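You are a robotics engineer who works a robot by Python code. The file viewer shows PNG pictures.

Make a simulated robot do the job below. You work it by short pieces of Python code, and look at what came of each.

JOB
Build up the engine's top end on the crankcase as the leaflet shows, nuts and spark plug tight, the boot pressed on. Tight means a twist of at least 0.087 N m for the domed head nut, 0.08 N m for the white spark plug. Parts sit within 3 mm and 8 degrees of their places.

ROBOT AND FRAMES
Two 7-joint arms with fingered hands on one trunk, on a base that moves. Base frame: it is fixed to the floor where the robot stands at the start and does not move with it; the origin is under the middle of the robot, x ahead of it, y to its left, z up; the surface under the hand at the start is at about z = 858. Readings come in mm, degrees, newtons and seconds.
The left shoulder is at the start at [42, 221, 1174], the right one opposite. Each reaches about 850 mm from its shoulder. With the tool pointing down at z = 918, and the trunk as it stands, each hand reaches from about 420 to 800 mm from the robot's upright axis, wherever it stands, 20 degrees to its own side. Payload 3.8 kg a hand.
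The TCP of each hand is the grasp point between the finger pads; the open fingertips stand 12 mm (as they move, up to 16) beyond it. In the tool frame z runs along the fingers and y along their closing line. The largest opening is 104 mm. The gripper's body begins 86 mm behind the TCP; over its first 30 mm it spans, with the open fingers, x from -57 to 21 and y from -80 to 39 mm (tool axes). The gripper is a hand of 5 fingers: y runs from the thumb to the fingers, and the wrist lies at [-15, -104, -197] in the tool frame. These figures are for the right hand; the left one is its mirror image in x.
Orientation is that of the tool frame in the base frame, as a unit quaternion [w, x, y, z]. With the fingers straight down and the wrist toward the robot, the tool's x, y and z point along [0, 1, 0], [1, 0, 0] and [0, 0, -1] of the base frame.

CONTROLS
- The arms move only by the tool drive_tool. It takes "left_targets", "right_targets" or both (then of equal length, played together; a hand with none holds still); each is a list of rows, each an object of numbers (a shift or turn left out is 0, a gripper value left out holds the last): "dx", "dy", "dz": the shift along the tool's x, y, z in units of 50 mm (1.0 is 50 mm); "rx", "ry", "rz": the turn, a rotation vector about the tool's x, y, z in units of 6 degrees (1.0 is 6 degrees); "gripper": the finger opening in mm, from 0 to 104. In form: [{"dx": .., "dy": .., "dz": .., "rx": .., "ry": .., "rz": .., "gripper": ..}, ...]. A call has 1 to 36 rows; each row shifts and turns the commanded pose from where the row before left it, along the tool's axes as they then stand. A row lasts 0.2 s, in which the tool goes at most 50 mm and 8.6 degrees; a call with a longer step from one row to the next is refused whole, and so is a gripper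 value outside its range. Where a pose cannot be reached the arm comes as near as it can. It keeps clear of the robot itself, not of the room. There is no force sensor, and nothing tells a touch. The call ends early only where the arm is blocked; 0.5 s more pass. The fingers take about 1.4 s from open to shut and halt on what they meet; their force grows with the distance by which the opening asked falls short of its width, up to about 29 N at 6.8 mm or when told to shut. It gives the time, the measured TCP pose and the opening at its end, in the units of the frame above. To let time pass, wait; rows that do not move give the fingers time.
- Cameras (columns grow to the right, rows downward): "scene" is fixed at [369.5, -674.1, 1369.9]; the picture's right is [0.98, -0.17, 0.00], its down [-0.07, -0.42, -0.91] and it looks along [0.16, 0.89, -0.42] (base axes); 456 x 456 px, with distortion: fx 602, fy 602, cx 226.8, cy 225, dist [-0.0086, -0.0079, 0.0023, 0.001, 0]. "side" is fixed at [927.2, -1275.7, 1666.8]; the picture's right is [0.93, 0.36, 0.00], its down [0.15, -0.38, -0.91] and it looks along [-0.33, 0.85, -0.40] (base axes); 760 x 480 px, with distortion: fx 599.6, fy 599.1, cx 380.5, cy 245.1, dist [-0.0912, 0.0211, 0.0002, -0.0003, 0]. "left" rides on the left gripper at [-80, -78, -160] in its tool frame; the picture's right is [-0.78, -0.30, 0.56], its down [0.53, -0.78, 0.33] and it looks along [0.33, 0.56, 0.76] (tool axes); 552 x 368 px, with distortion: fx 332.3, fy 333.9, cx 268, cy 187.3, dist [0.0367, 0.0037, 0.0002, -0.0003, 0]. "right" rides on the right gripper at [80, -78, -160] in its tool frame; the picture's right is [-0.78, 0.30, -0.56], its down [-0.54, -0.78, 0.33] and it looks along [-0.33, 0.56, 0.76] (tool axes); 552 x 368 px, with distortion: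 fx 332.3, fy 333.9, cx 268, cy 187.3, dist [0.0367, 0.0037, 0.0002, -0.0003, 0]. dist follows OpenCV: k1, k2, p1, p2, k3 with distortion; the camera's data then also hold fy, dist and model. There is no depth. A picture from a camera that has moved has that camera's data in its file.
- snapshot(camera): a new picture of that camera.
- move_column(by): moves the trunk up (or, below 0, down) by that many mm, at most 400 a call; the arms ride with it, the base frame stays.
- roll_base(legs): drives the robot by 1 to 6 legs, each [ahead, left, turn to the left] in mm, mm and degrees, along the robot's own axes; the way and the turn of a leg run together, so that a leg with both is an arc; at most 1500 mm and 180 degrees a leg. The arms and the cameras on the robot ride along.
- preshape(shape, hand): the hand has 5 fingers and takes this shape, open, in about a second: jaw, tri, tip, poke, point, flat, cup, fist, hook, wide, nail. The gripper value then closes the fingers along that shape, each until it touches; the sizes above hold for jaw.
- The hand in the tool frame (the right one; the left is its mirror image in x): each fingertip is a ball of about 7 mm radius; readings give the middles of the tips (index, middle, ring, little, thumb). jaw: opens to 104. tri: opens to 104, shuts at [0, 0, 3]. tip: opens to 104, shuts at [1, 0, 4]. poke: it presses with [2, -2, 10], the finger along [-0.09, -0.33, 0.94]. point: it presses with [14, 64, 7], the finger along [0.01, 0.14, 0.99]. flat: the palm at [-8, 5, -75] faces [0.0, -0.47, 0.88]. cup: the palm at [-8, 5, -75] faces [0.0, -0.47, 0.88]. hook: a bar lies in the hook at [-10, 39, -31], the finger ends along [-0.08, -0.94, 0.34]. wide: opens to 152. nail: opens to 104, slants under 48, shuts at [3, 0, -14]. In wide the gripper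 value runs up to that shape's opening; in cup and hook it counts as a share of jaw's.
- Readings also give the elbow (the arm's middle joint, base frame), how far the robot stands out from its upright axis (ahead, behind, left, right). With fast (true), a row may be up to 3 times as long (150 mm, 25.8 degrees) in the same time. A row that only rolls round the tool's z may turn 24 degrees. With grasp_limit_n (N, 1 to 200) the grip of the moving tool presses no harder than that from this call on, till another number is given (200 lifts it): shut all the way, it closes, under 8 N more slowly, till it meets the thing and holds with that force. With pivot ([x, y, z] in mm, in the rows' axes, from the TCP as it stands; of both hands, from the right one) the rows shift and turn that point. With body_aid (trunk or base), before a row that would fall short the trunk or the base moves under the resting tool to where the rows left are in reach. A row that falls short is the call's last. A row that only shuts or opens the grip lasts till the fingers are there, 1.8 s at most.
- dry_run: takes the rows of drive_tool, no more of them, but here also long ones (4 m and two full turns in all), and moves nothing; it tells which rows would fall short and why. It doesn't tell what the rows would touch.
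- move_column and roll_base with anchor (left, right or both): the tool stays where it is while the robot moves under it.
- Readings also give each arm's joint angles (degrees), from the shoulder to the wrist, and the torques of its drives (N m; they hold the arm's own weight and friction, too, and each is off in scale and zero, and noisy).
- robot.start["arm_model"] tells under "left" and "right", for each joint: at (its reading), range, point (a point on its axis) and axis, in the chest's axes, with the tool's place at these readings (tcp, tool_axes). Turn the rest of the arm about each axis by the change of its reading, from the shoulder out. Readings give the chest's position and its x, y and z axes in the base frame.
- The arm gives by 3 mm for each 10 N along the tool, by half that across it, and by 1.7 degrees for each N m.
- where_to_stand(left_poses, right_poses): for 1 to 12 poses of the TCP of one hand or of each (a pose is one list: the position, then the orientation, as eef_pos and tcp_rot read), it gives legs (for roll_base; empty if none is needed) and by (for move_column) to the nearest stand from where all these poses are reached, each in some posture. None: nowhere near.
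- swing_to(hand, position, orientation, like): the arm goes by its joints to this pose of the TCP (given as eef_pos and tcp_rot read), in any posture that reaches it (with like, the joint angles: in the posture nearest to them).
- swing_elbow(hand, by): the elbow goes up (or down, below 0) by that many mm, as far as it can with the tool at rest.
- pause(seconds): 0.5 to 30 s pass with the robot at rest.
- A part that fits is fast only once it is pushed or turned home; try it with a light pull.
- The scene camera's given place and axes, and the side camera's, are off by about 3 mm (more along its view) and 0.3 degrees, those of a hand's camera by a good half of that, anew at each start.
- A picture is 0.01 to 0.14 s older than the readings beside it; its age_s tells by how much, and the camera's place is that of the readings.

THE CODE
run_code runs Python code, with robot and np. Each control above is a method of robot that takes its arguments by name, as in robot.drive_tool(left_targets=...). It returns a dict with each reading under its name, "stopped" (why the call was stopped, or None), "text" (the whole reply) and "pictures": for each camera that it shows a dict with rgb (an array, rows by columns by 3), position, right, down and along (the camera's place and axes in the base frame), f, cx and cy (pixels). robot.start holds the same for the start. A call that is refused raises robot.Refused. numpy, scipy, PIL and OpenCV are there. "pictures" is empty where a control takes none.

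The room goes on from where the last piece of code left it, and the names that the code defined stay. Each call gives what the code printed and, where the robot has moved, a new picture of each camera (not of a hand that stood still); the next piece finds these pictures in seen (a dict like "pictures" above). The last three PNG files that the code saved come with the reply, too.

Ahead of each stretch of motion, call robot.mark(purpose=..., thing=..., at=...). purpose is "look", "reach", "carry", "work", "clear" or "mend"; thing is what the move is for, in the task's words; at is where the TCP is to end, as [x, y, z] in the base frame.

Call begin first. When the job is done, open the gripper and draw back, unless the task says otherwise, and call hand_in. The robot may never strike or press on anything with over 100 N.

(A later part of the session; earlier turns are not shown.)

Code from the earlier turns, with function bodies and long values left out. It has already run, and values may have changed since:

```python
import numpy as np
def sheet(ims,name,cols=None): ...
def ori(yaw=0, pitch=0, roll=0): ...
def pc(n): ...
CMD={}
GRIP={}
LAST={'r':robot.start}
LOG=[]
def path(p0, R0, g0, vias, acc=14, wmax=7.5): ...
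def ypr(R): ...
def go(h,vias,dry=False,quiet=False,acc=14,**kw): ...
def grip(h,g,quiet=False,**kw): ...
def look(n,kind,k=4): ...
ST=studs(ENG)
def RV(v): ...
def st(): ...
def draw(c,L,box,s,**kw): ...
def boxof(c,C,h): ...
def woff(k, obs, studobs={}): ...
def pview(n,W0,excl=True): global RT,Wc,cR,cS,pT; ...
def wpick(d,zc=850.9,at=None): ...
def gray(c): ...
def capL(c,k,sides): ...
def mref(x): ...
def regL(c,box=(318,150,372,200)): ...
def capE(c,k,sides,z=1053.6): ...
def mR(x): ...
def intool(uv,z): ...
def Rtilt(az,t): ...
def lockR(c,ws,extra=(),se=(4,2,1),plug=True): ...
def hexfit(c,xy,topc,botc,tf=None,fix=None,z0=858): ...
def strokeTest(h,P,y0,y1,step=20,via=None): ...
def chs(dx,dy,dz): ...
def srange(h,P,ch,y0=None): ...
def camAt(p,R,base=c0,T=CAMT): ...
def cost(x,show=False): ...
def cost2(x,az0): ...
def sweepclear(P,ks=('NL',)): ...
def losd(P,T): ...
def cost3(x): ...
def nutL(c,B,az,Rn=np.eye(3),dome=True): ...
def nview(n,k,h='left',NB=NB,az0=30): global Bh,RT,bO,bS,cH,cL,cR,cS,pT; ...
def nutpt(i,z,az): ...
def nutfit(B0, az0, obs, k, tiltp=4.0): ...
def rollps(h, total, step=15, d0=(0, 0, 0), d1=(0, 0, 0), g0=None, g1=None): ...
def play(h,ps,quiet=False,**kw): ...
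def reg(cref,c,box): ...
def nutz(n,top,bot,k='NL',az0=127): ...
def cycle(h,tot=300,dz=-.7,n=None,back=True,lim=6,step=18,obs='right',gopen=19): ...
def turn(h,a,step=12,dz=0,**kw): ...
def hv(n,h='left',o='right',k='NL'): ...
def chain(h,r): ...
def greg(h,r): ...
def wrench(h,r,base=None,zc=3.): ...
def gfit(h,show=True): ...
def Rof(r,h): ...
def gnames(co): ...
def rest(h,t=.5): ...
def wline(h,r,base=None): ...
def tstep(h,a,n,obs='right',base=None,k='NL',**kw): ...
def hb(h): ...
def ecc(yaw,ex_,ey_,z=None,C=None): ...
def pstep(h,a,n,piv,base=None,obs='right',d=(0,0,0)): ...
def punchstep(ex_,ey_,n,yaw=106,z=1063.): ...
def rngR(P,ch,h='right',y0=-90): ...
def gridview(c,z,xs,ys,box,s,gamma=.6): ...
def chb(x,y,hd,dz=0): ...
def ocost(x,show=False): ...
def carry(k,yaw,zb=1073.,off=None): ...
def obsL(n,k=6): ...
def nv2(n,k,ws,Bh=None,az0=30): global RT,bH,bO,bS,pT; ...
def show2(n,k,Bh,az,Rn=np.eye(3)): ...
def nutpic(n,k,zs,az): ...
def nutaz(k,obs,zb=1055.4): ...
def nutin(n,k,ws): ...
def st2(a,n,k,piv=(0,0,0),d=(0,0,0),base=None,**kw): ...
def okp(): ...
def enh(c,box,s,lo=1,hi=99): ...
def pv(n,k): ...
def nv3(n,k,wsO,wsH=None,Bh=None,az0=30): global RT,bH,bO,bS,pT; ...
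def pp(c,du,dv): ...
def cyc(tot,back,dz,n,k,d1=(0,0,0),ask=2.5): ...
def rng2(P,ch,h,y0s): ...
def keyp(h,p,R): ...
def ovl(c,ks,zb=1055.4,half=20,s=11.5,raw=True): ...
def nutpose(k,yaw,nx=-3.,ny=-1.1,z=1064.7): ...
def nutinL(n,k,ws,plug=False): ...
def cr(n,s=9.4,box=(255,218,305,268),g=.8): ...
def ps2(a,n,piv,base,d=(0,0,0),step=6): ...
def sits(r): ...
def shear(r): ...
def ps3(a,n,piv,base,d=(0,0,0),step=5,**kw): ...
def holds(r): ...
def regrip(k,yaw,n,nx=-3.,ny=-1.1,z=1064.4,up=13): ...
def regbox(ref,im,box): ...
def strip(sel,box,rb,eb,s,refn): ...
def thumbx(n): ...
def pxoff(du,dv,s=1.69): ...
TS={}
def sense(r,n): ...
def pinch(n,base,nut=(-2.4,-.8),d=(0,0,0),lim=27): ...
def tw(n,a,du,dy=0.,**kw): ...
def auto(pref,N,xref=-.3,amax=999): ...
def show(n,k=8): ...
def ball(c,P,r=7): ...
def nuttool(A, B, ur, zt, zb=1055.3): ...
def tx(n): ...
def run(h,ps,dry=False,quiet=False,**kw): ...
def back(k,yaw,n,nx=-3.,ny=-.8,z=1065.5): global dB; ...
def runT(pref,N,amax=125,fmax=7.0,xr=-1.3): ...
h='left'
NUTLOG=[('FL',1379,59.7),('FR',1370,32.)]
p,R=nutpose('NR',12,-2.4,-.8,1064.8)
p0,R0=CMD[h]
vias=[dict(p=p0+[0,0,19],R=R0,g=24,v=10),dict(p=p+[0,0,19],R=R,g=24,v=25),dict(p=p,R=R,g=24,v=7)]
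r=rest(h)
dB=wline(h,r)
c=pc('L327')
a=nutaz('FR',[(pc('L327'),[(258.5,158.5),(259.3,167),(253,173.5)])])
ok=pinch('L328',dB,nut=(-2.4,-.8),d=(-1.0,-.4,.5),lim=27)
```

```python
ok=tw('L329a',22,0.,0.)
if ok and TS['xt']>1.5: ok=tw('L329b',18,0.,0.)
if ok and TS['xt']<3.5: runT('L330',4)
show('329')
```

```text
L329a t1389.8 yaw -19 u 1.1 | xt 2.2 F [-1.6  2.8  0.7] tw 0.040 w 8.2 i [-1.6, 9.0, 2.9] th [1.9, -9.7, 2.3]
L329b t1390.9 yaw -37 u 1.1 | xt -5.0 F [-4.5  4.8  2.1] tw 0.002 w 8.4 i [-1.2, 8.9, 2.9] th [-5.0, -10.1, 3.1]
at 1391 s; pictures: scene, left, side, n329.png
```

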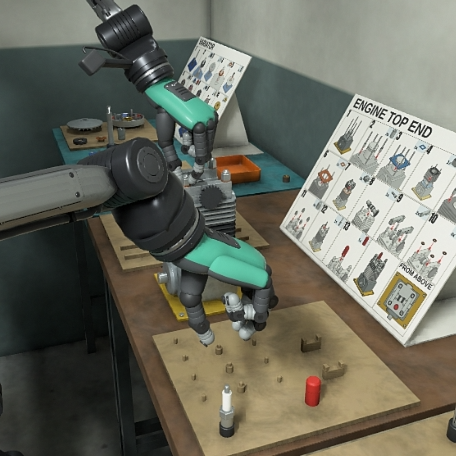

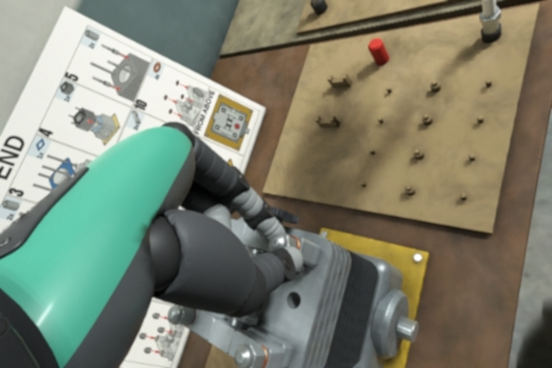

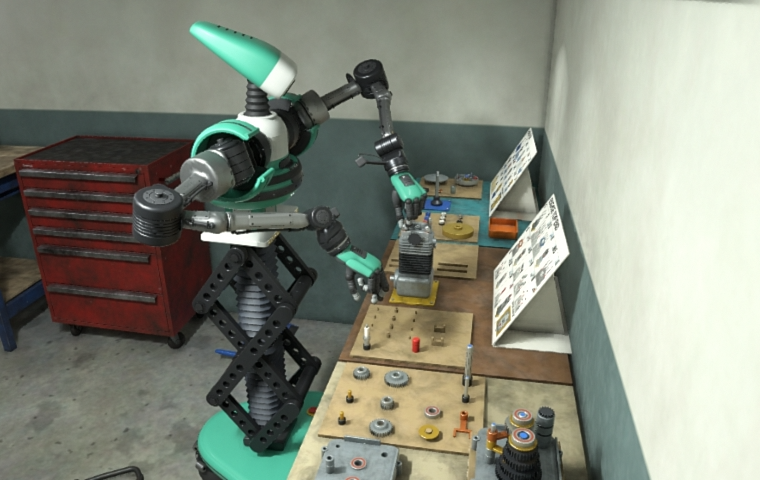

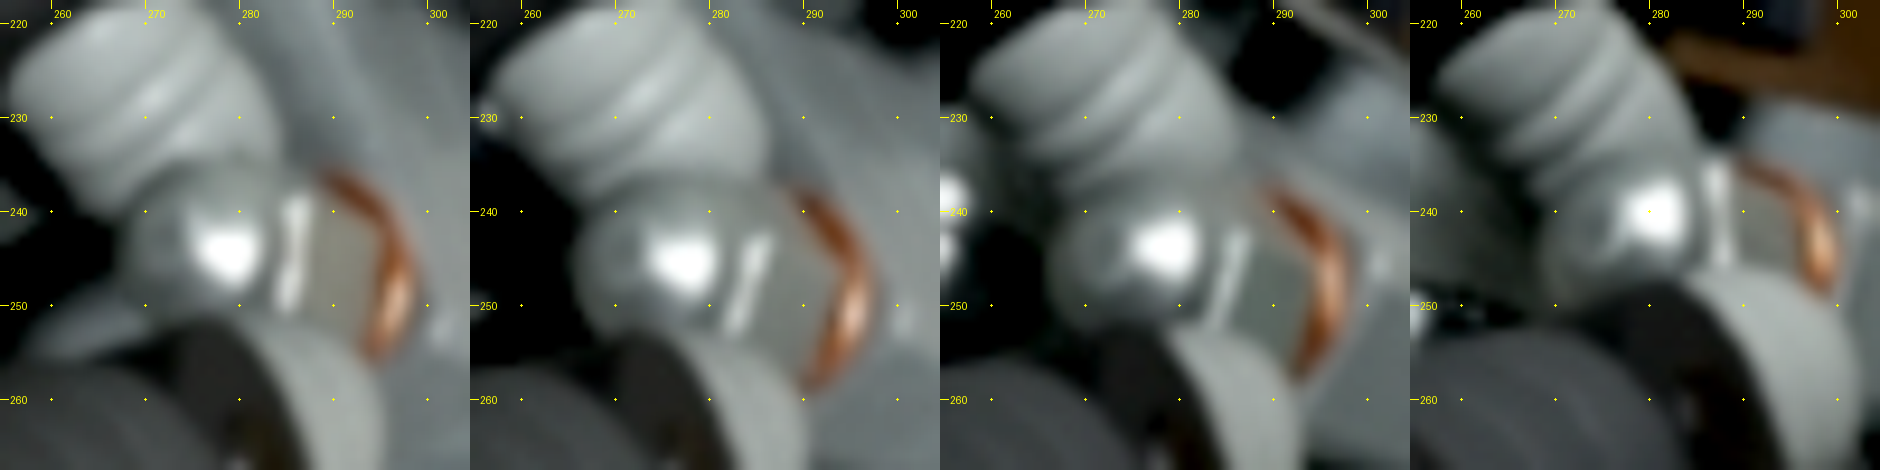

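```python
n0=len(LOG)
grip(h,24,quiet=True); r=rest(h); dU=wline(h,r); look('L331',h,6)
for e in LOG[n0-4:n0]:
    if e[0]==h: wline(h,e[3],dU)
sheet([cr('L331'),cr('L305'),cr('L327')],'n331.png',3)
```

```text
1393.0 yaw -37 w 26.4 F [ 0.1 -0.2 -0.1] Mxy [-0. -0.] twist -0.009 [-0.2, 19.3, 4.3] [9.3, -3.4, -47.2] [-1.2, -20.7, 2.0] z 1065.3
1387.6 yaw 12 w 9.7 F [ 0.   0.4 -1.1] Mxy [-0.  0.] twist 0.016 [-1.3, 10.2, 2.7] [9.2, -3.8, -51.4] [-0.1, -10.3, 2.4] z 1064.8
1388.6 yaw 3 w 8.5 F [-0.6  0.2 -1.6] Mxy [-0.01 -0.  ] twist -0.009 [-1.6, 9.0, 2.9] [8.7, -2.3, -58.1] [2.7, -9.7, 2.1] z 1065.4
1389.8 yaw -19 w 8.2 F [-1.5  2.3  0.2] Mxy [-0. -0.] twist 0.052 [-1.6, 9.0, 2.9] [8.7, -2.3, -58.1] [1.9, -9.7, 2.3] z 1065.7
1390.9 yaw -37 w 8.4 F [-4.4  4.3  1.6] Mxy [-0.   -0.01] twist 0.019 [-1.2, 8.9, 2.9] [8.7, -2.3, -58.1] [-5.0, -10.1, 3.1] z 1064.8
at 1393 s; pictures: scene, left, side, n331.png
```

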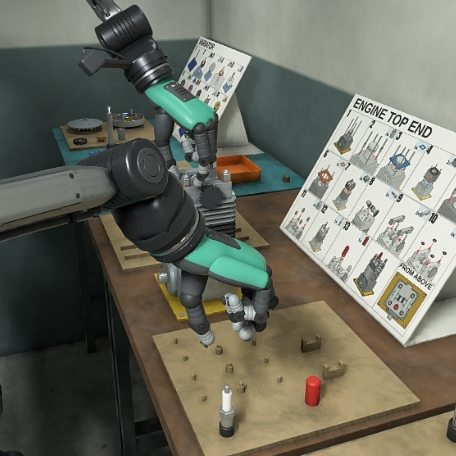

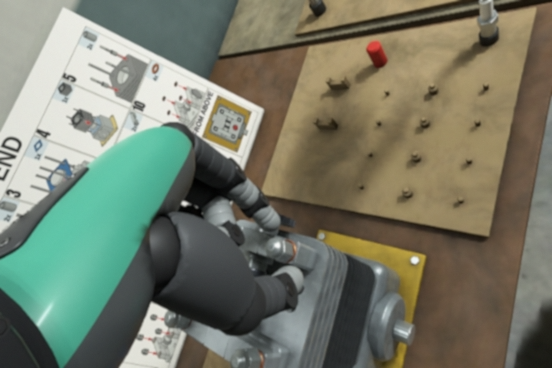

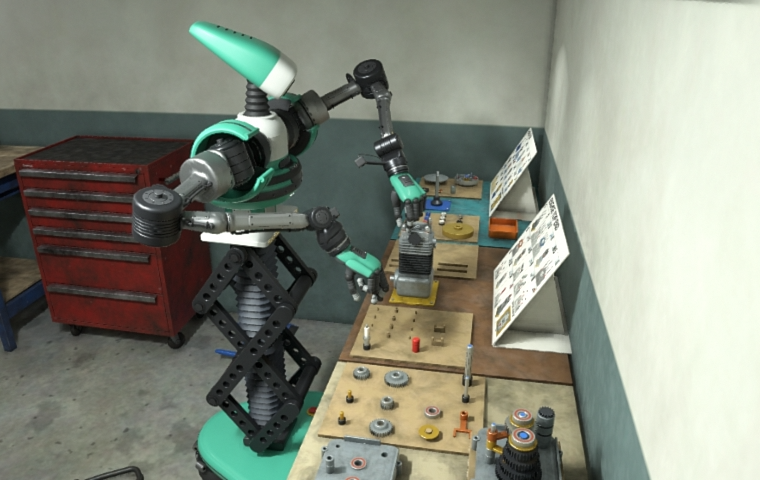

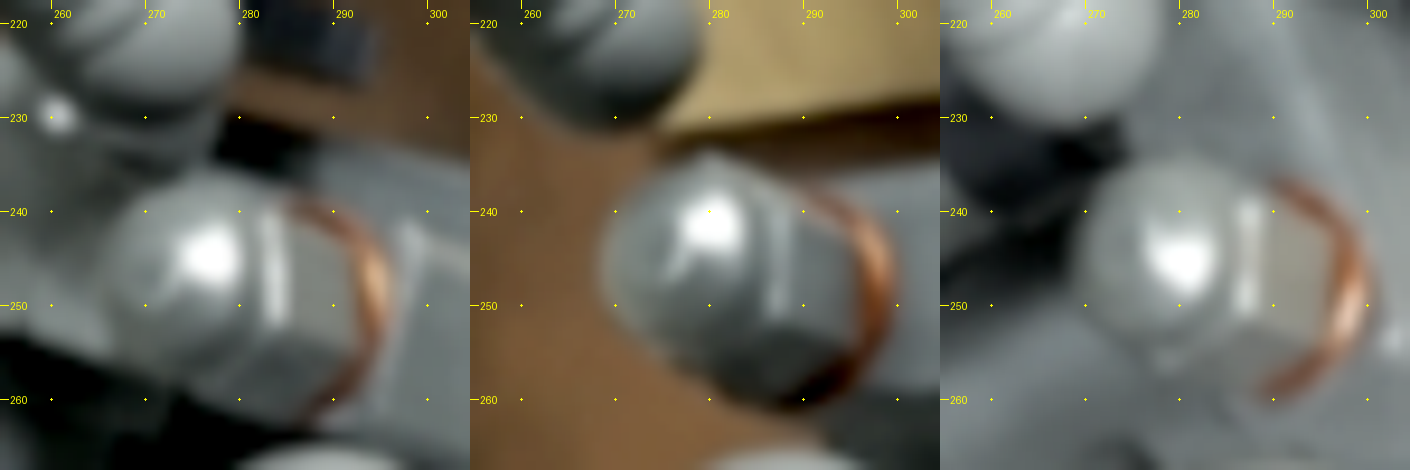

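```python
x=nuttool((284.0,239.5),(285.2,253),296.3,1065.6)
print(r['left_eef_pos'],CMD[h][0],ypr(CMD[h][1]))
```

```text
nut [-1.  -1.7] lag -17.3 res [ 0.5  0.8  0.2 -0.8 -0.7]
[450.7, 143.2, 1065.3] [ 449.71  142.22 1064.3 ] [-37.   0.   0.]
at 1393 s; pictures: none, as the robot has not moved
```

```python
def repinch(n,x,yaw,base,nut=(-3.0,-.7),dz=0.,lim=27):
    p,R=CMD[h]; C=p+R@[x[0],x[1],0]; y0=ypr(R)[0]; a=(yaw-y0+180)%360-180; m=max(1,int(np.ceil(abs(a)/8))); ps=[]
    for i in range(m):
        f=(i+1)/m; R2=RV([0,0,a*f])@R; o=(1-f)*np.array([x[0],x[1],0])+f*np.array([*nut,0]); ps.append((C-R2@o+[0,0,dz*f],R2,GRIP[h]))
    r=play(h,ps+[(ps[-1][0],ps[-1][1],0)],quiet=True,grasp_limit_n=lim)
    TS.update(base=base,u=0.,C=ps[-1][0]+ps[-1][1]@[nut[0]+.4,nut[1],0],ims=[],a=0.); return sense(r,n)
ok=repinch('L332',(-.9,-1.7),-25,dU,dz=.3)
if ok and TS['t'][0][1]>8.5: runT('L332',5)
show('332')
```

```text
L332 t1395.3 yaw -25 u 0.0 | xt 2.7 F [ 1.6 -0.2 -0.9] tw 0.011 w 2.9 i [-1.9, 7.2, 2.5] th [3.1, -8.1, 2.7]
at 1395 s; pictures: scene, left, side, n332.png
```

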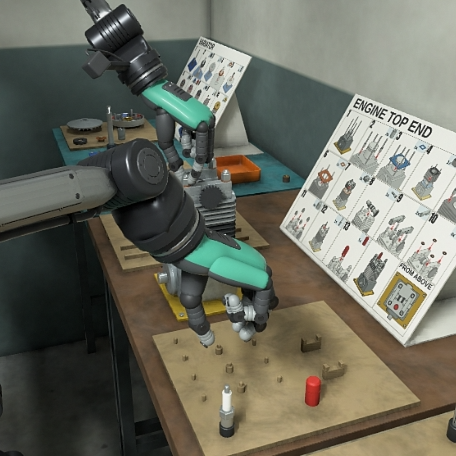

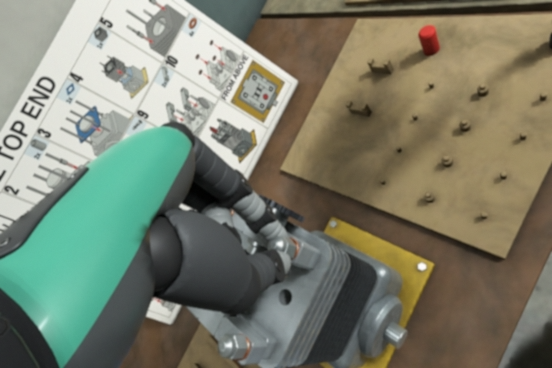

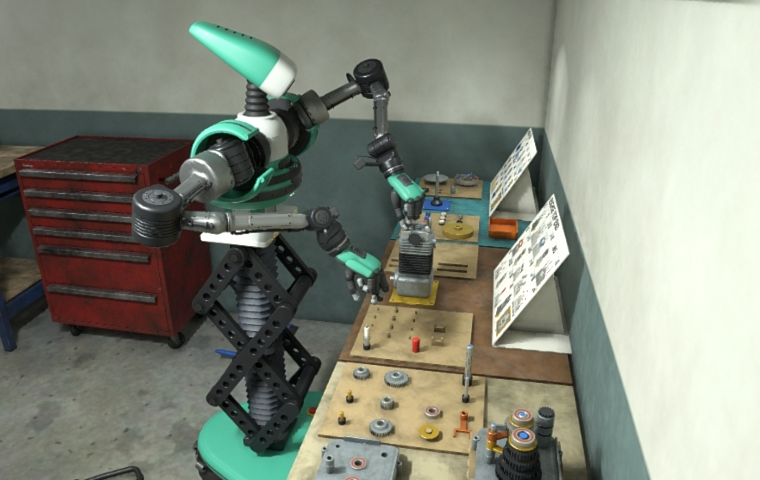

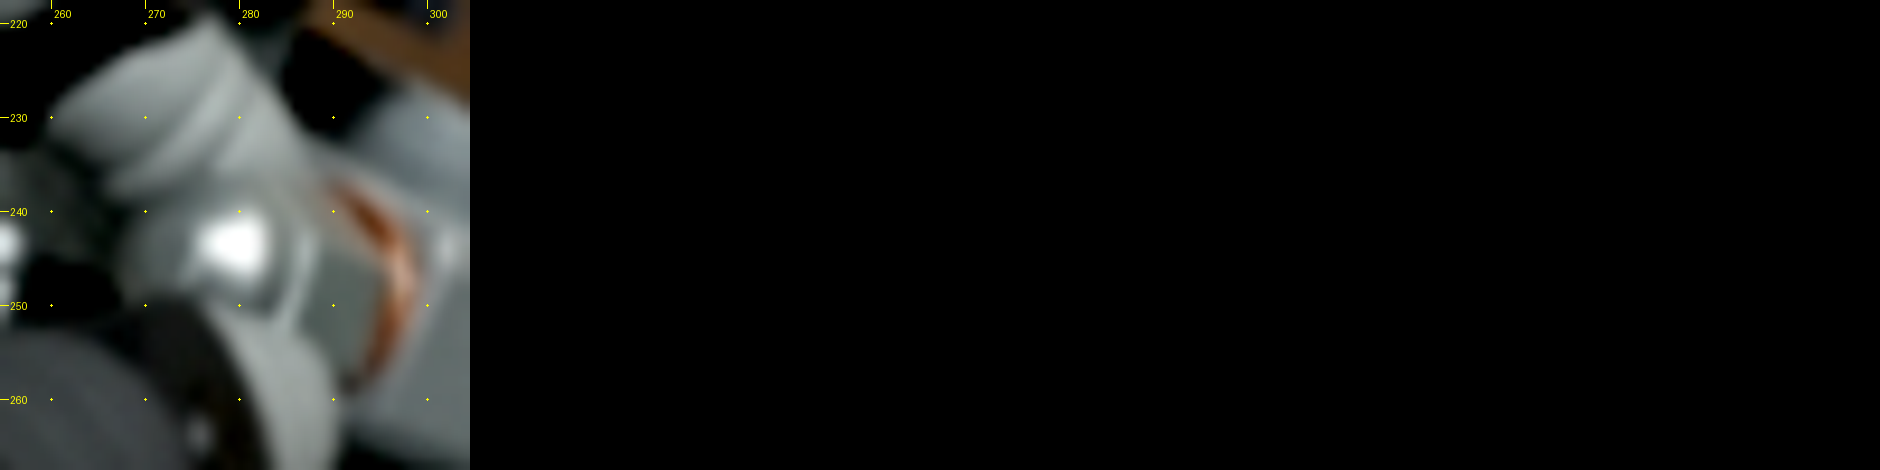

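```python
runT('L333',6)
show('333')
```

```text
L333a t1396.2 yaw -37 u 1.0 | xt 5.3 F [ 2.7 -2.3 -2.1] tw -0.013 w 1.8 i [-1.9, 7.2, 2.5] th [4.7, -7.4, 1.9]
at 1396 s; pictures: scene, left, side, n333.png
```

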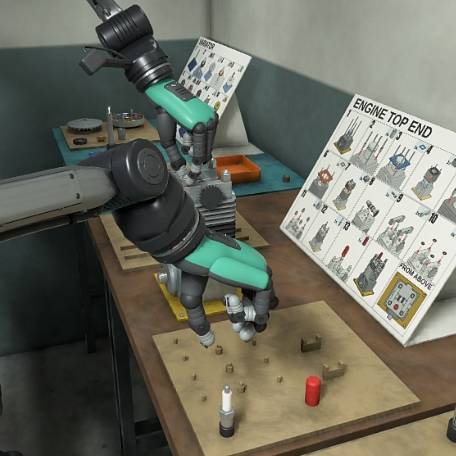

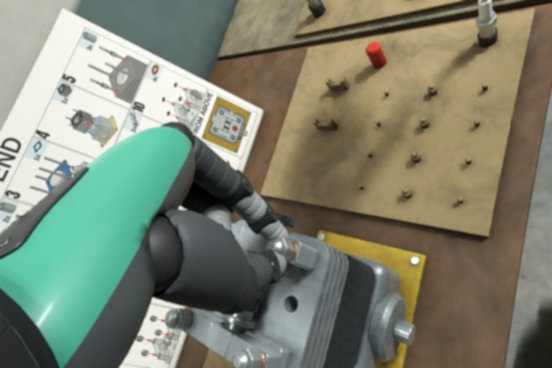

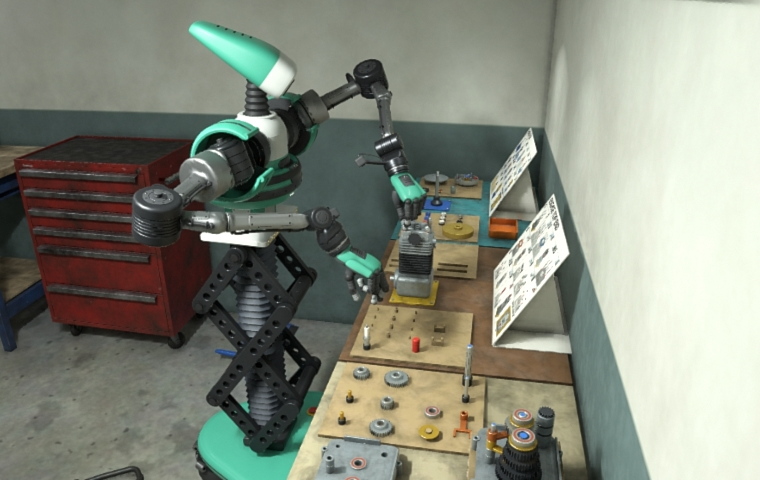

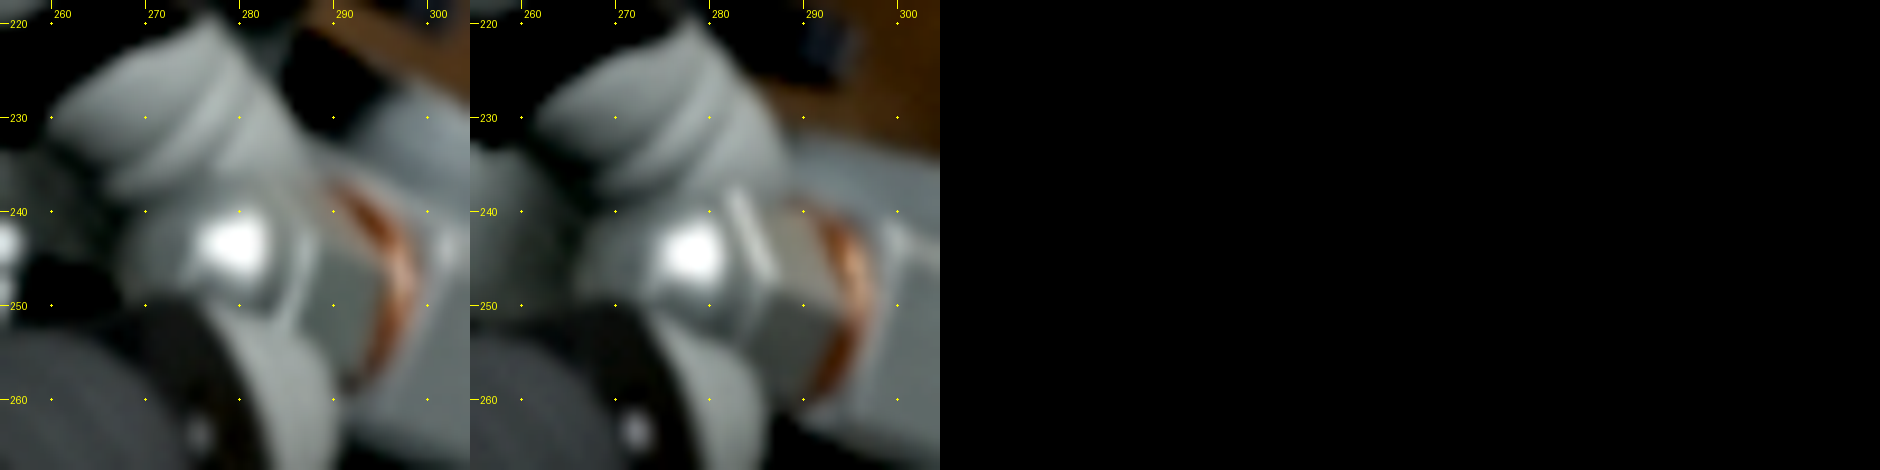

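```python
ok=tw('L334a',20,.8,.4)
for j in range(4):
    if not holds(LAST['r']) or TS['xt']>6.5 or TS['xt']<1.0: break
    tw('L334'+'bcde'[j],12,.5,float(np.clip(-.3*(TS['F'][1]+.5),-.7,.7))-.2)
show('334')
```

```text
L334a t1397.4 yaw -57 u 1.8 | xt -1.9 F [-8.8 -7.7 -3.9] tw 0.060 w 2.1 i [-1.5, 4.9, 3.3] th [-18.1, 7.8, -3.4]
at 1398 s; pictures: scene, left, side, n334.png
```

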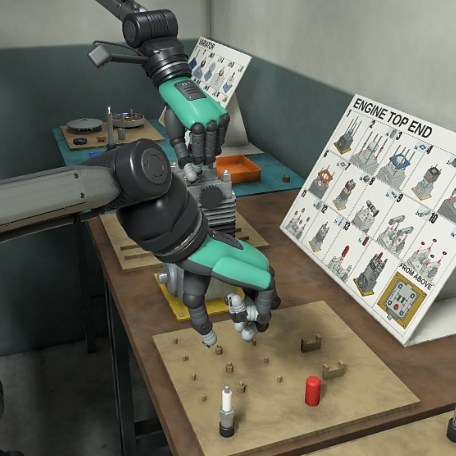

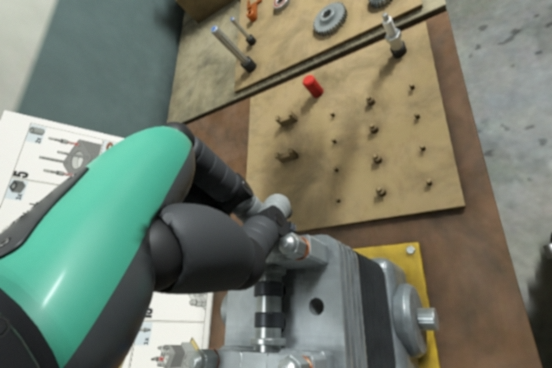

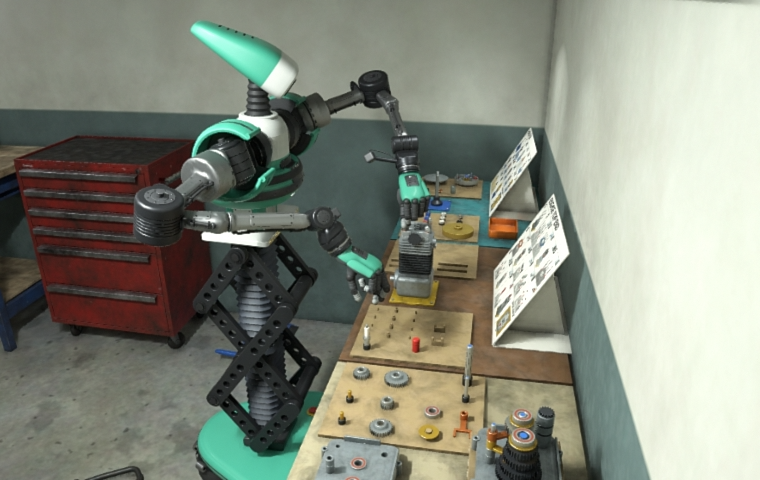

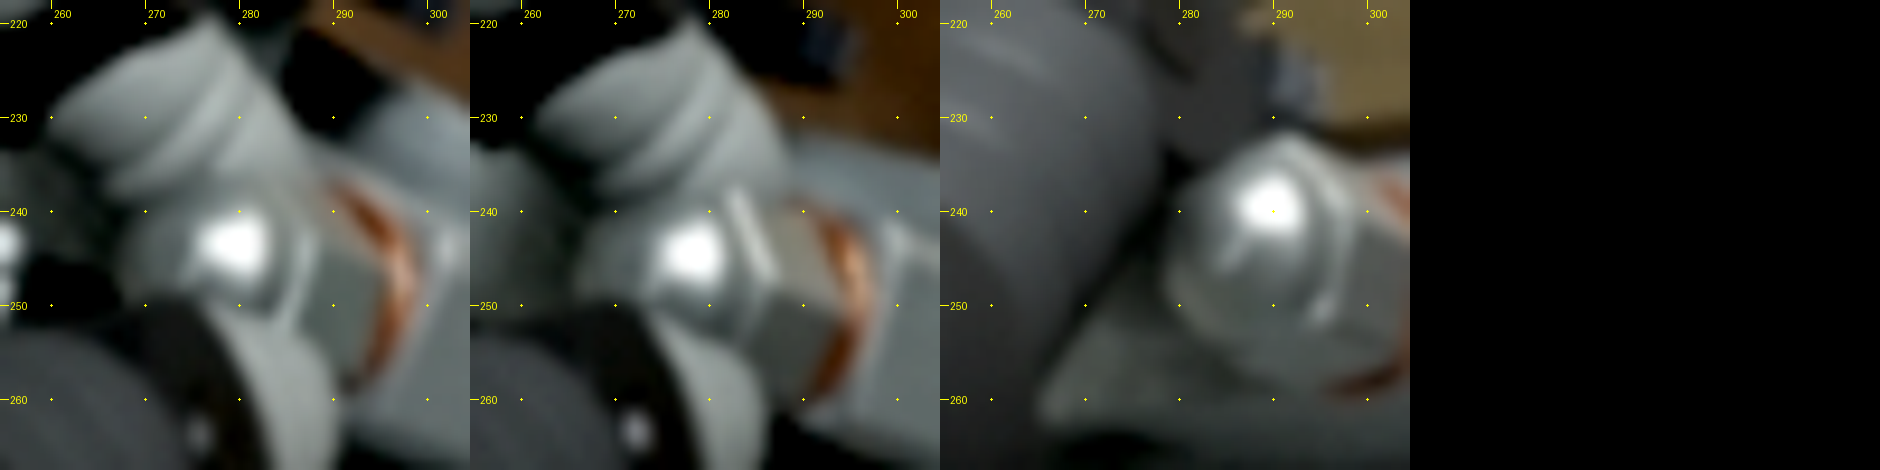

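```python
robot.mark(purpose='mend',thing='domed head nut (near right): free the fingers and grip anew',at=[float(v) for v in CMD[h][0]])
p,R=CMD[h]
r=play(h,[(p+[0,0,5],R,0),(p+[0,0,10],R,0),(p+[0,0,14],R,0)],quiet=True); wline(h,r,dU)
r=grip(h,24,quiet=True); wline(h,r,dU); c=look('L335',h,6)
M=np.array([*ST['NR'],1062.]); bx=tuple(boxof(c,M,20)); bi=tuple(int(v) for v in boxof(c,M,12))
sheet([draw(enh(c,bi,1,1,99),[],bx,14,gamma=.8)],'n335.png',1)
```

```text
1398.8 yaw -57 w 0.0 F [0.1 0.3 0.7] Mxy [ 0. -0.] twist -0.014 [-2.2, 1.5, 3.7] [7.9, -3.9, -49.2] [-13.3, 10.2, -3.3] z 1080.4
1400.0 yaw -57 w 24.5 F [-0.   0.2  0.1] Mxy [ 0. -0.] twist 0.001 [-0.7, 18.8, 3.5] [8.1, -2.8, -47.1] [0.4, -19.6, 3.3] z 1078.5
at 1400 s; pictures: scene, left, side, n335.png
```

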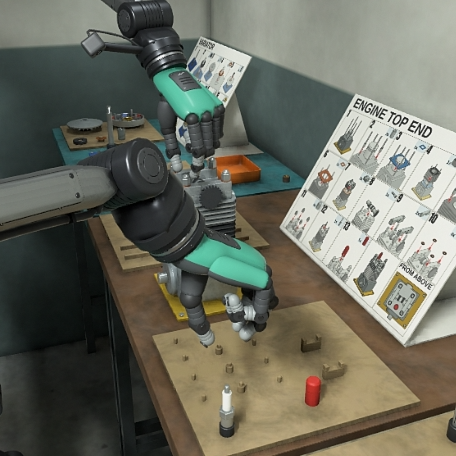

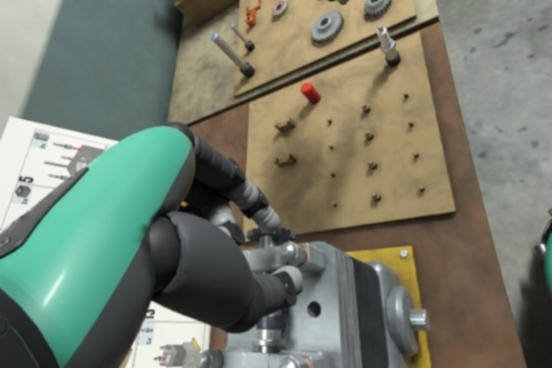

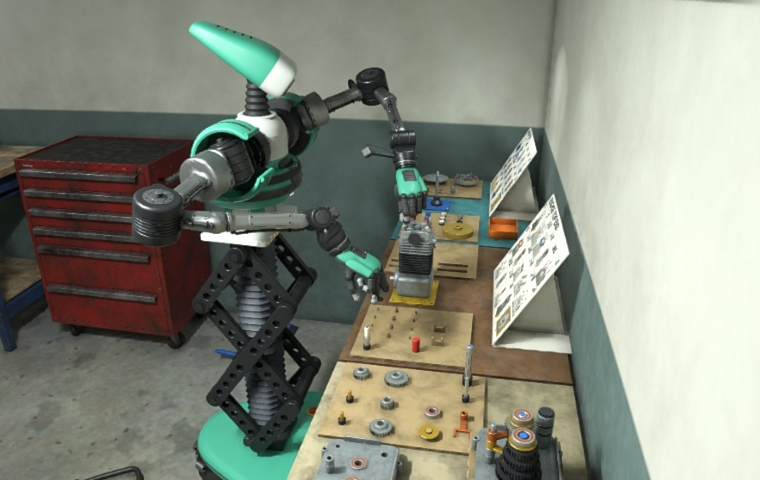

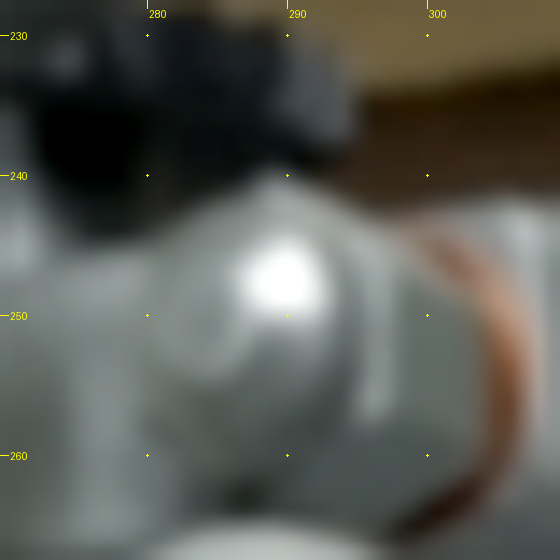

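```python
x=nuttool((297,245),(296.8,257.8),307.3,1079.3)
a=nutaz('NR',[(pc('L335'),[(297,245),(296.8,257.8),(289,240)])])
p,R=CMD[h]; print(p,(p+R@[x[0],x[1],0]).round(1),ST['NR'])
for e in LOG[-40:]:
    if e[0]=='left': print(e[3]['time_s'],round(ypr(e[1][1])[0]),e[2],e[3]['left_gripper_width'],e[3]['left_fingertips'][0],e[3]['left_fingertips'][4],(np.array(e[3]['left_eef_pos'])-e[1][0]).round(1))
```

```text
nut [-1.4 -1.4] lag -25.1 res [ 0.3  0.6  0.2 -0.6 -0.5]
flat normal 5.4 shift [0.5 3.4] res [ 0.2  0.4 -0.4 -0.9  0.1  0.1]
[ 449.09  142.64 1078.6 ] [ 447.2  143.  1078.6] [449.56 144.02]
1353.4 -173 0 3.5 [-1.2, 6.6, 4.0] [6.1, -5.3, -0.1] [ 0.5  3.  -1.3]
1355.0 -173 24 24.9 [0.7, 19.4, 3.3] [0.4, -21.2, 3.0] [0.6 3.5 0.7]
1357.0 -64 24 24.9 [0.7, 19.4, 3.3] [0.1, -20.0, 3.4] [1.1 4.9 1.2]
1357.5 -64 24 24.9 [0.7, 19.4, 3.3] [0.1, -20.0, 3.4] [1.  5.  1.2]
1359.2 -64 0 5.1 [-0.5, 8.1, 3.6] [-1.3, -11.2, 1.7] [1.4 4.6 0.7]
1360.1 -76 0 4.5 [-0.5, 8.1, 3.6] [0.2, -11.2, 2.7] [ 2.1  3.9 -0.6]
1360.9 -88 0 4.4 [-0.5, 8.1, 3.6] [2.0, -10.8, 2.1] [ 0.4  2.8 -0.4]
1361.9 -100 0 4.3 [-0.5, 8.1, 3.6] [2.0, -10.8, 2.1] [ 0.5  2.9 -0.2]
1362.7 -112 0 4.3 [-0.8, 8.7, 3.7] [-1.8, -12.2, 2.4] [ 3.6  3.2 -0.8]
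1363.4 -121 0 4.3 [-0.8, 8.7, 3.7] [-1.8, -12.2, 2.4] [ 3.8  2.9 -1. ]
1364.2 -130 0 3.8 [-2.2, 5.3, 3.5] [-2.3, -8.9, 2.3] [ 0.9  2.7 -0.3]
1365.0 -139 0 3.5 [-2.2, 5.3, 3.5] [-2.3, -8.9, 2.3] [ 0.8  1.8 -0.2]
1365.7 -146 0 2.1 [-1.7, 5.2, 3.6] [-2.3, -8.9, 2.3] [1.1 1.5 0.1]
1367.2 -146 24 26.0 [-0.1, 19.9, 4.5] [0.6, -19.1, 2.7] [ 0.7  2.1 -1.2]
1369.1 -75 24 26.0 [-0.1, 19.9, 4.5] [0.6, -19.1, 2.7] [ 1.6  3.4 -0.7]
1369.6 -75 24 26.0 [-0.1, 19.9, 4.5] [0.6, -19.1, 2.7] [ 1.6  3.3 -0.9]
1371.3 -75 0 6.6 [-2.1, 11.7, 5.0] [0.5, -10.6, 3.9] [1.5 3.7 0.2]
1372.3 -84 0 5.3 [-1.1, 9.9, 4.0] [-0.1, -9.9, 2.2] [ 3.2  2.1 -1.8]
1373.1 -93 0 5.3 [-1.1, 9.9, 4.0] [-0.1, -9.9, 2.2] [ 3.3  2.  -1.9]
1373.9 -102 0 5.3 [-1.1, 9.9, 4.0] [-0.9, -9.9, 1.9] [ 3.7  2.4 -1.1]
1374.6 -111 0 5.3 [-1.1, 9.9, 4.0] [0.0, -9.8, 2.6] [ 3.6  1.9 -1.2]
1375.4 -119 0 5.3 [-1.1, 9.9, 4.0] [-1.5, -10.0, 1.5] [ 2.8  1.5 -0.5]
1376.0 -127 0 5.2 [-1.1, 9.9, 4.0] [-2.1, -10.4, 3.2] [ 3.1  0.8 -0.3]
1376.5 -127 0 5.2 [-1.1, 9.9, 4.0] [-2.1, -10.4, 3.2] [ 3.   0.8 -0.3]
1377.4 -135 0 5.0 [-1.3, 6.9, 3.4] [-3.1, -6.2, 1.4] [ 2.3  0.1 -1.4]
1379.0 -135 24 28.0 [0.3, 19.8, 2.9] [0.0, -20.3, 2.6] [ 0.8  3.2 -0.1]
1379.5 -135 24 28.0 [0.3, 19.8, 2.9] [0.0, -20.3, 2.6] [ 0.7  3.6 -0.2]
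1385.0 12 24 28.0 [0.3, 19.8, 2.9] [0.0, -20.3, 2.6] [0.3 1.9 2. ]
1385.5 12 24 28.0 [0.3, 19.8, 2.9] [0.0, -20.3, 2.6] [-0.   2.1  1.8]
1387.6 12 0 9.7 [-1.3, 10.2, 2.7] [-0.1, -10.3, 2.4] [0.6 3.3 0.5]
1388.6 3 0 8.5 [-1.6, 9.0, 2.9] [2.7, -9.7, 2.1] [0.8 4.5 1.1]
1389.8 -19 0 8.2 [-1.6, 9.0, 2.9] [1.9, -9.7, 2.3] [0.5 4.5 1.4]
1390.9 -37 0 8.4 [-1.2, 8.9, 2.9] [-5.0, -10.1, 3.1] [1.7 5.4 0.5]
1392.5 -37 24 26.3 [-0.2, 19.3, 4.3] [-1.2, -20.7, 2.0] [1. 1. 1.]
1393.0 -37 24 26.4 [-0.2, 19.3, 4.3] [-1.2, -20.7, 2.0] [1. 1. 1.]
1395.3 -25 0 2.9 [-1.9, 7.2, 2.5] [3.1, -8.1, 2.7] [2.2 2.  0.8]
1396.2 -37 0 1.8 [-1.9, 7.2, 2.5] [4.7, -7.4, 1.9] [1.7 1.4 0.8]
1397.4 -57 0 2.1 [-1.5, 4.9, 3.3] [-18.1, 7.8, -3.4] [6.9 6.8 0.3]
1398.8 -57 0 0.0 [-2.2, 1.5, 3.7] [-13.3, 10.2, -3.3] [1.5 1.3 1.8]
1400.0 -57 24 24.5 [-0.7, 18.8, 3.5] [0.4, -19.6, 3.3] [ 1.6  2.8 -0.1]
at 1400 s; pictures: none, as the robot has not moved
```

```python
p,R=CMD[h]; C=p+R@[-1.3,-1.4,0]; R2=ori(-53,0); p2=C-R2@[-2.3,-.7,0]; p2[2]=1065.2
robot.mark(purpose='work',thing='domed head nut (near right): tighten',at=[float(v) for v in p2])
r=go(h,[dict(p=p2,R=R2,g=24,v=7)],quiet=True); r=rest(h); dB=wline(h,r); look('L336',h,6)
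sheet([cr('L336'),cr('L305'),cr('L327')],'n336.png',3)
```

```text
1401.3 yaw -53 w 24.5 F [ 0.  -0.5 -0.5] Mxy [-0. -0.] twist 0.01 [-0.7, 18.8, 3.5] [8.1, -2.8, -47.1] [0.4, -19.6, 3.3] z 1065.4
at 1401 s; pictures: scene, left, side, n336.png
```

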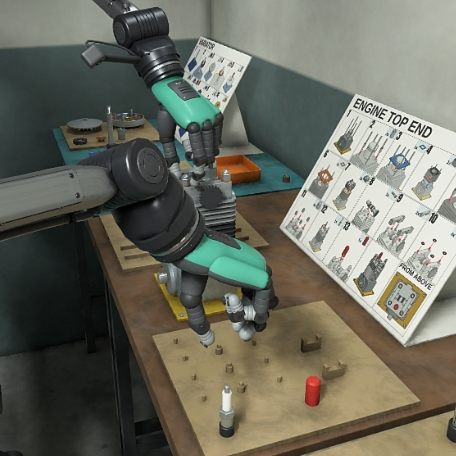

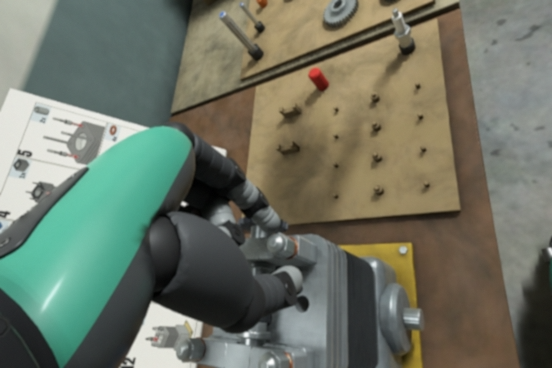

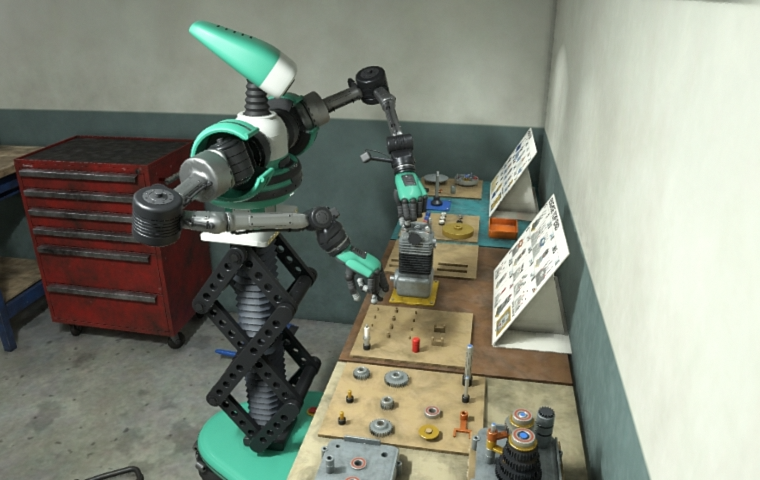

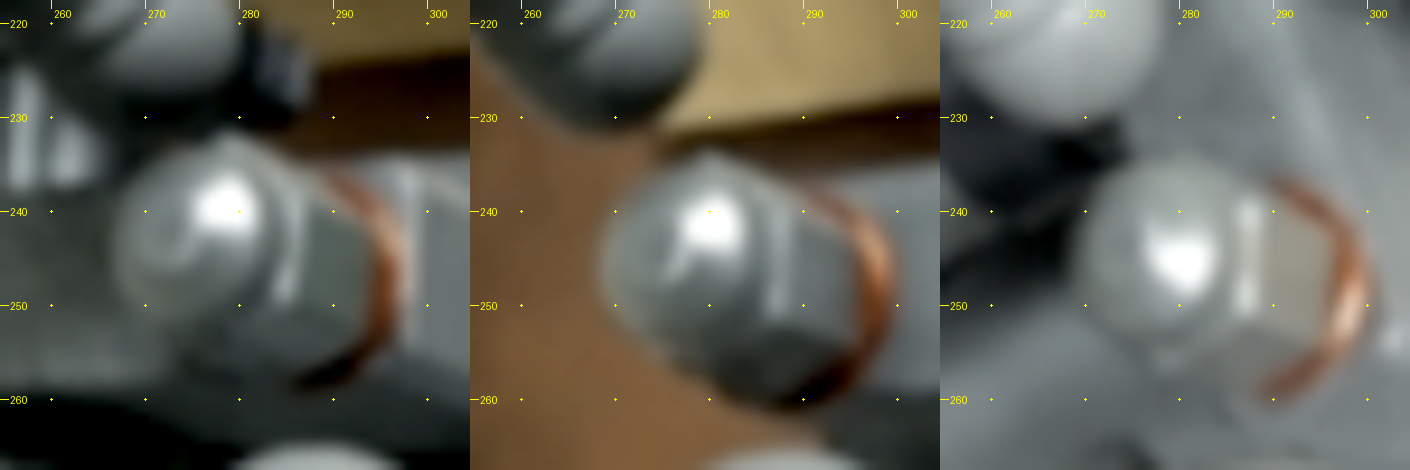

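```python
x=nuttool((286.7,237),(285.5,250.3),297.3,1065.7)
ok=pinch('L337',dB,nut=(-2.3,-.7),d=(x[0]+2.3,x[1]+.7,-.3),lim=15)
for j in range(3):
    if not TS['ok'] or abs(TS['xt'])>3.3: break
    tw('L337'+'abc'[j],12,.3,float(np.clip(-.3*(TS['F'][1]+.5),-.7,.7))-.1)
show('337')
```

```text
nut [-2.8  0.4] lag -29.5 res [ 0.2  0.6  0.2 -0.6 -0.4]
L337 t1403.2 yaw -53 u 0.0 | xt -0.7 F [-1.2  3.2 -0.8] tw -0.003 w 7.3 i [-11.6, 2.3, 2.1] th [7.8, -5.0, 0.0]
at 1403 s; pictures: scene, left, side, n337.png
```

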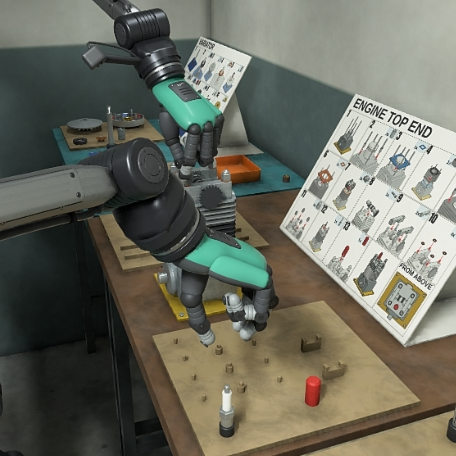

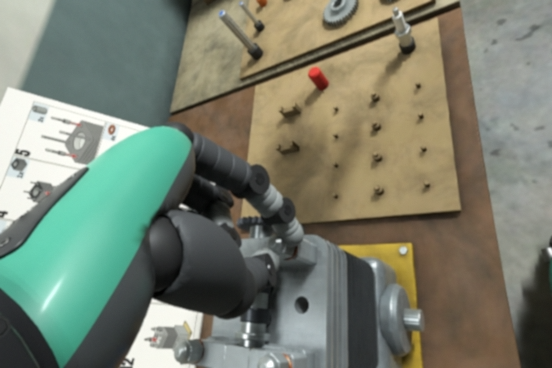

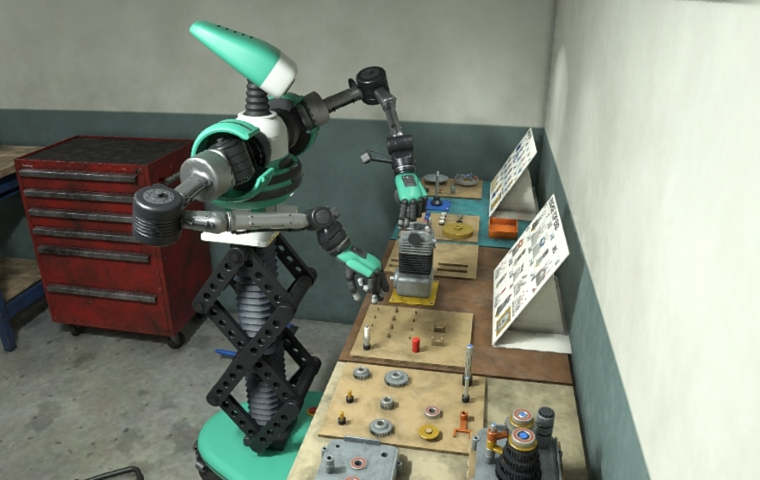

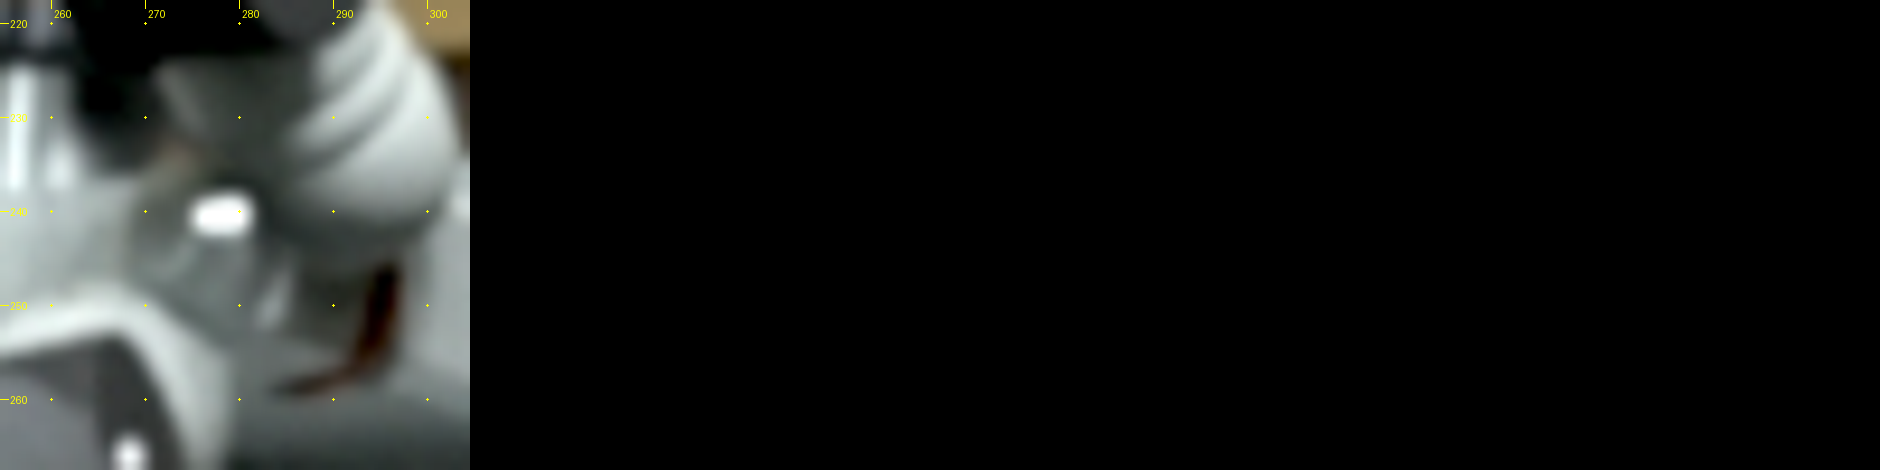

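```python
r=grip(h,24,quiet=True,grasp_limit_n=27); wline(h,r); look('L338',h,6)
sheet([cr('L338'),cr('L336'),cr('L305')],'n338.png',3)
```

```text
1404.5 yaw -53 w 23.6 F [-0.2  0.1  0.2] Mxy [ 0. -0.] twist 0.017 [0.4, 19.1, 4.4] [8.3, -4.5, -46.6] [0.2, -19.8, 2.6] z 1065.9
at 1405 s; pictures: scene, left, side, n338.png
```

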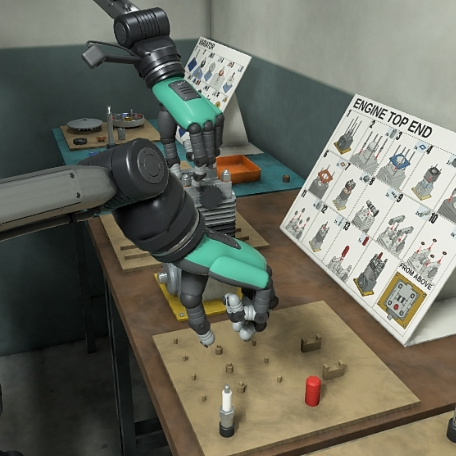

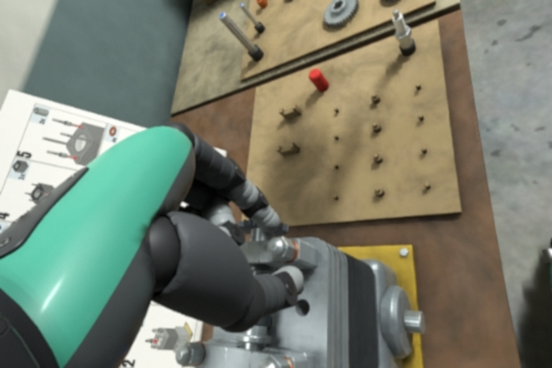

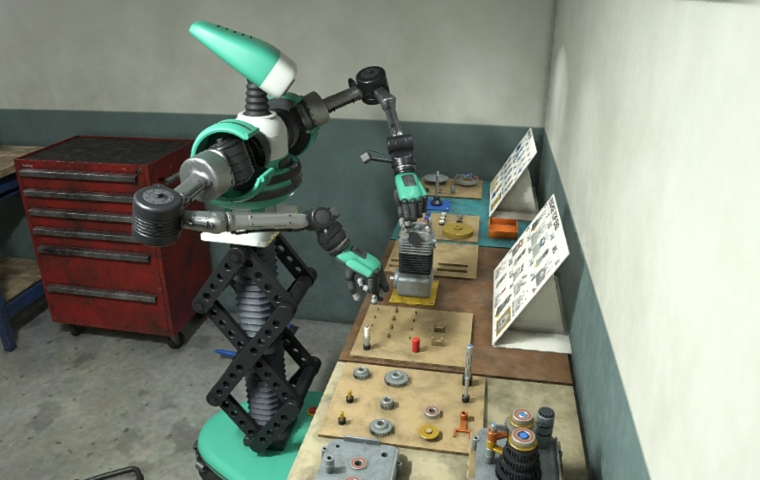

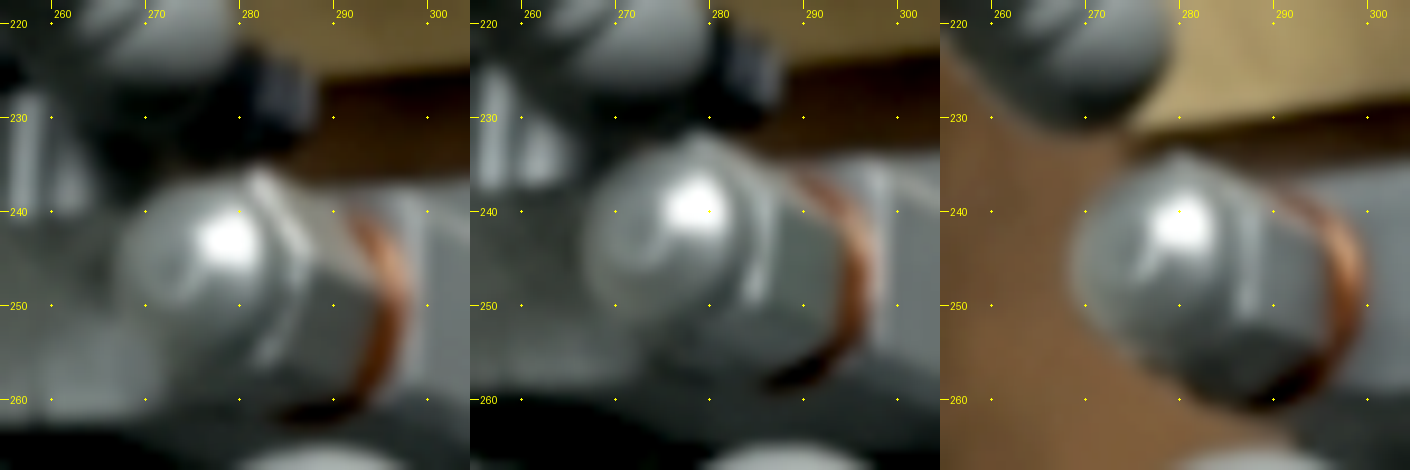

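```python
x=nuttool((282.3,235.5),(287.7,244),298,1066.0)
x2=nuttool((287.7,244),(283.3,257),298,1066.0)
```

```text
nut [-2.3 -1.3] lag 14.3 res [-0.2 -0.1  0.6  0.1 -0.5]
nut [-2.1 -1.4] lag -47.2 res [ 0.3  0.7  0.4 -0.7 -0.7]
at 1405 s; pictures: none, as the robot has not moved
```

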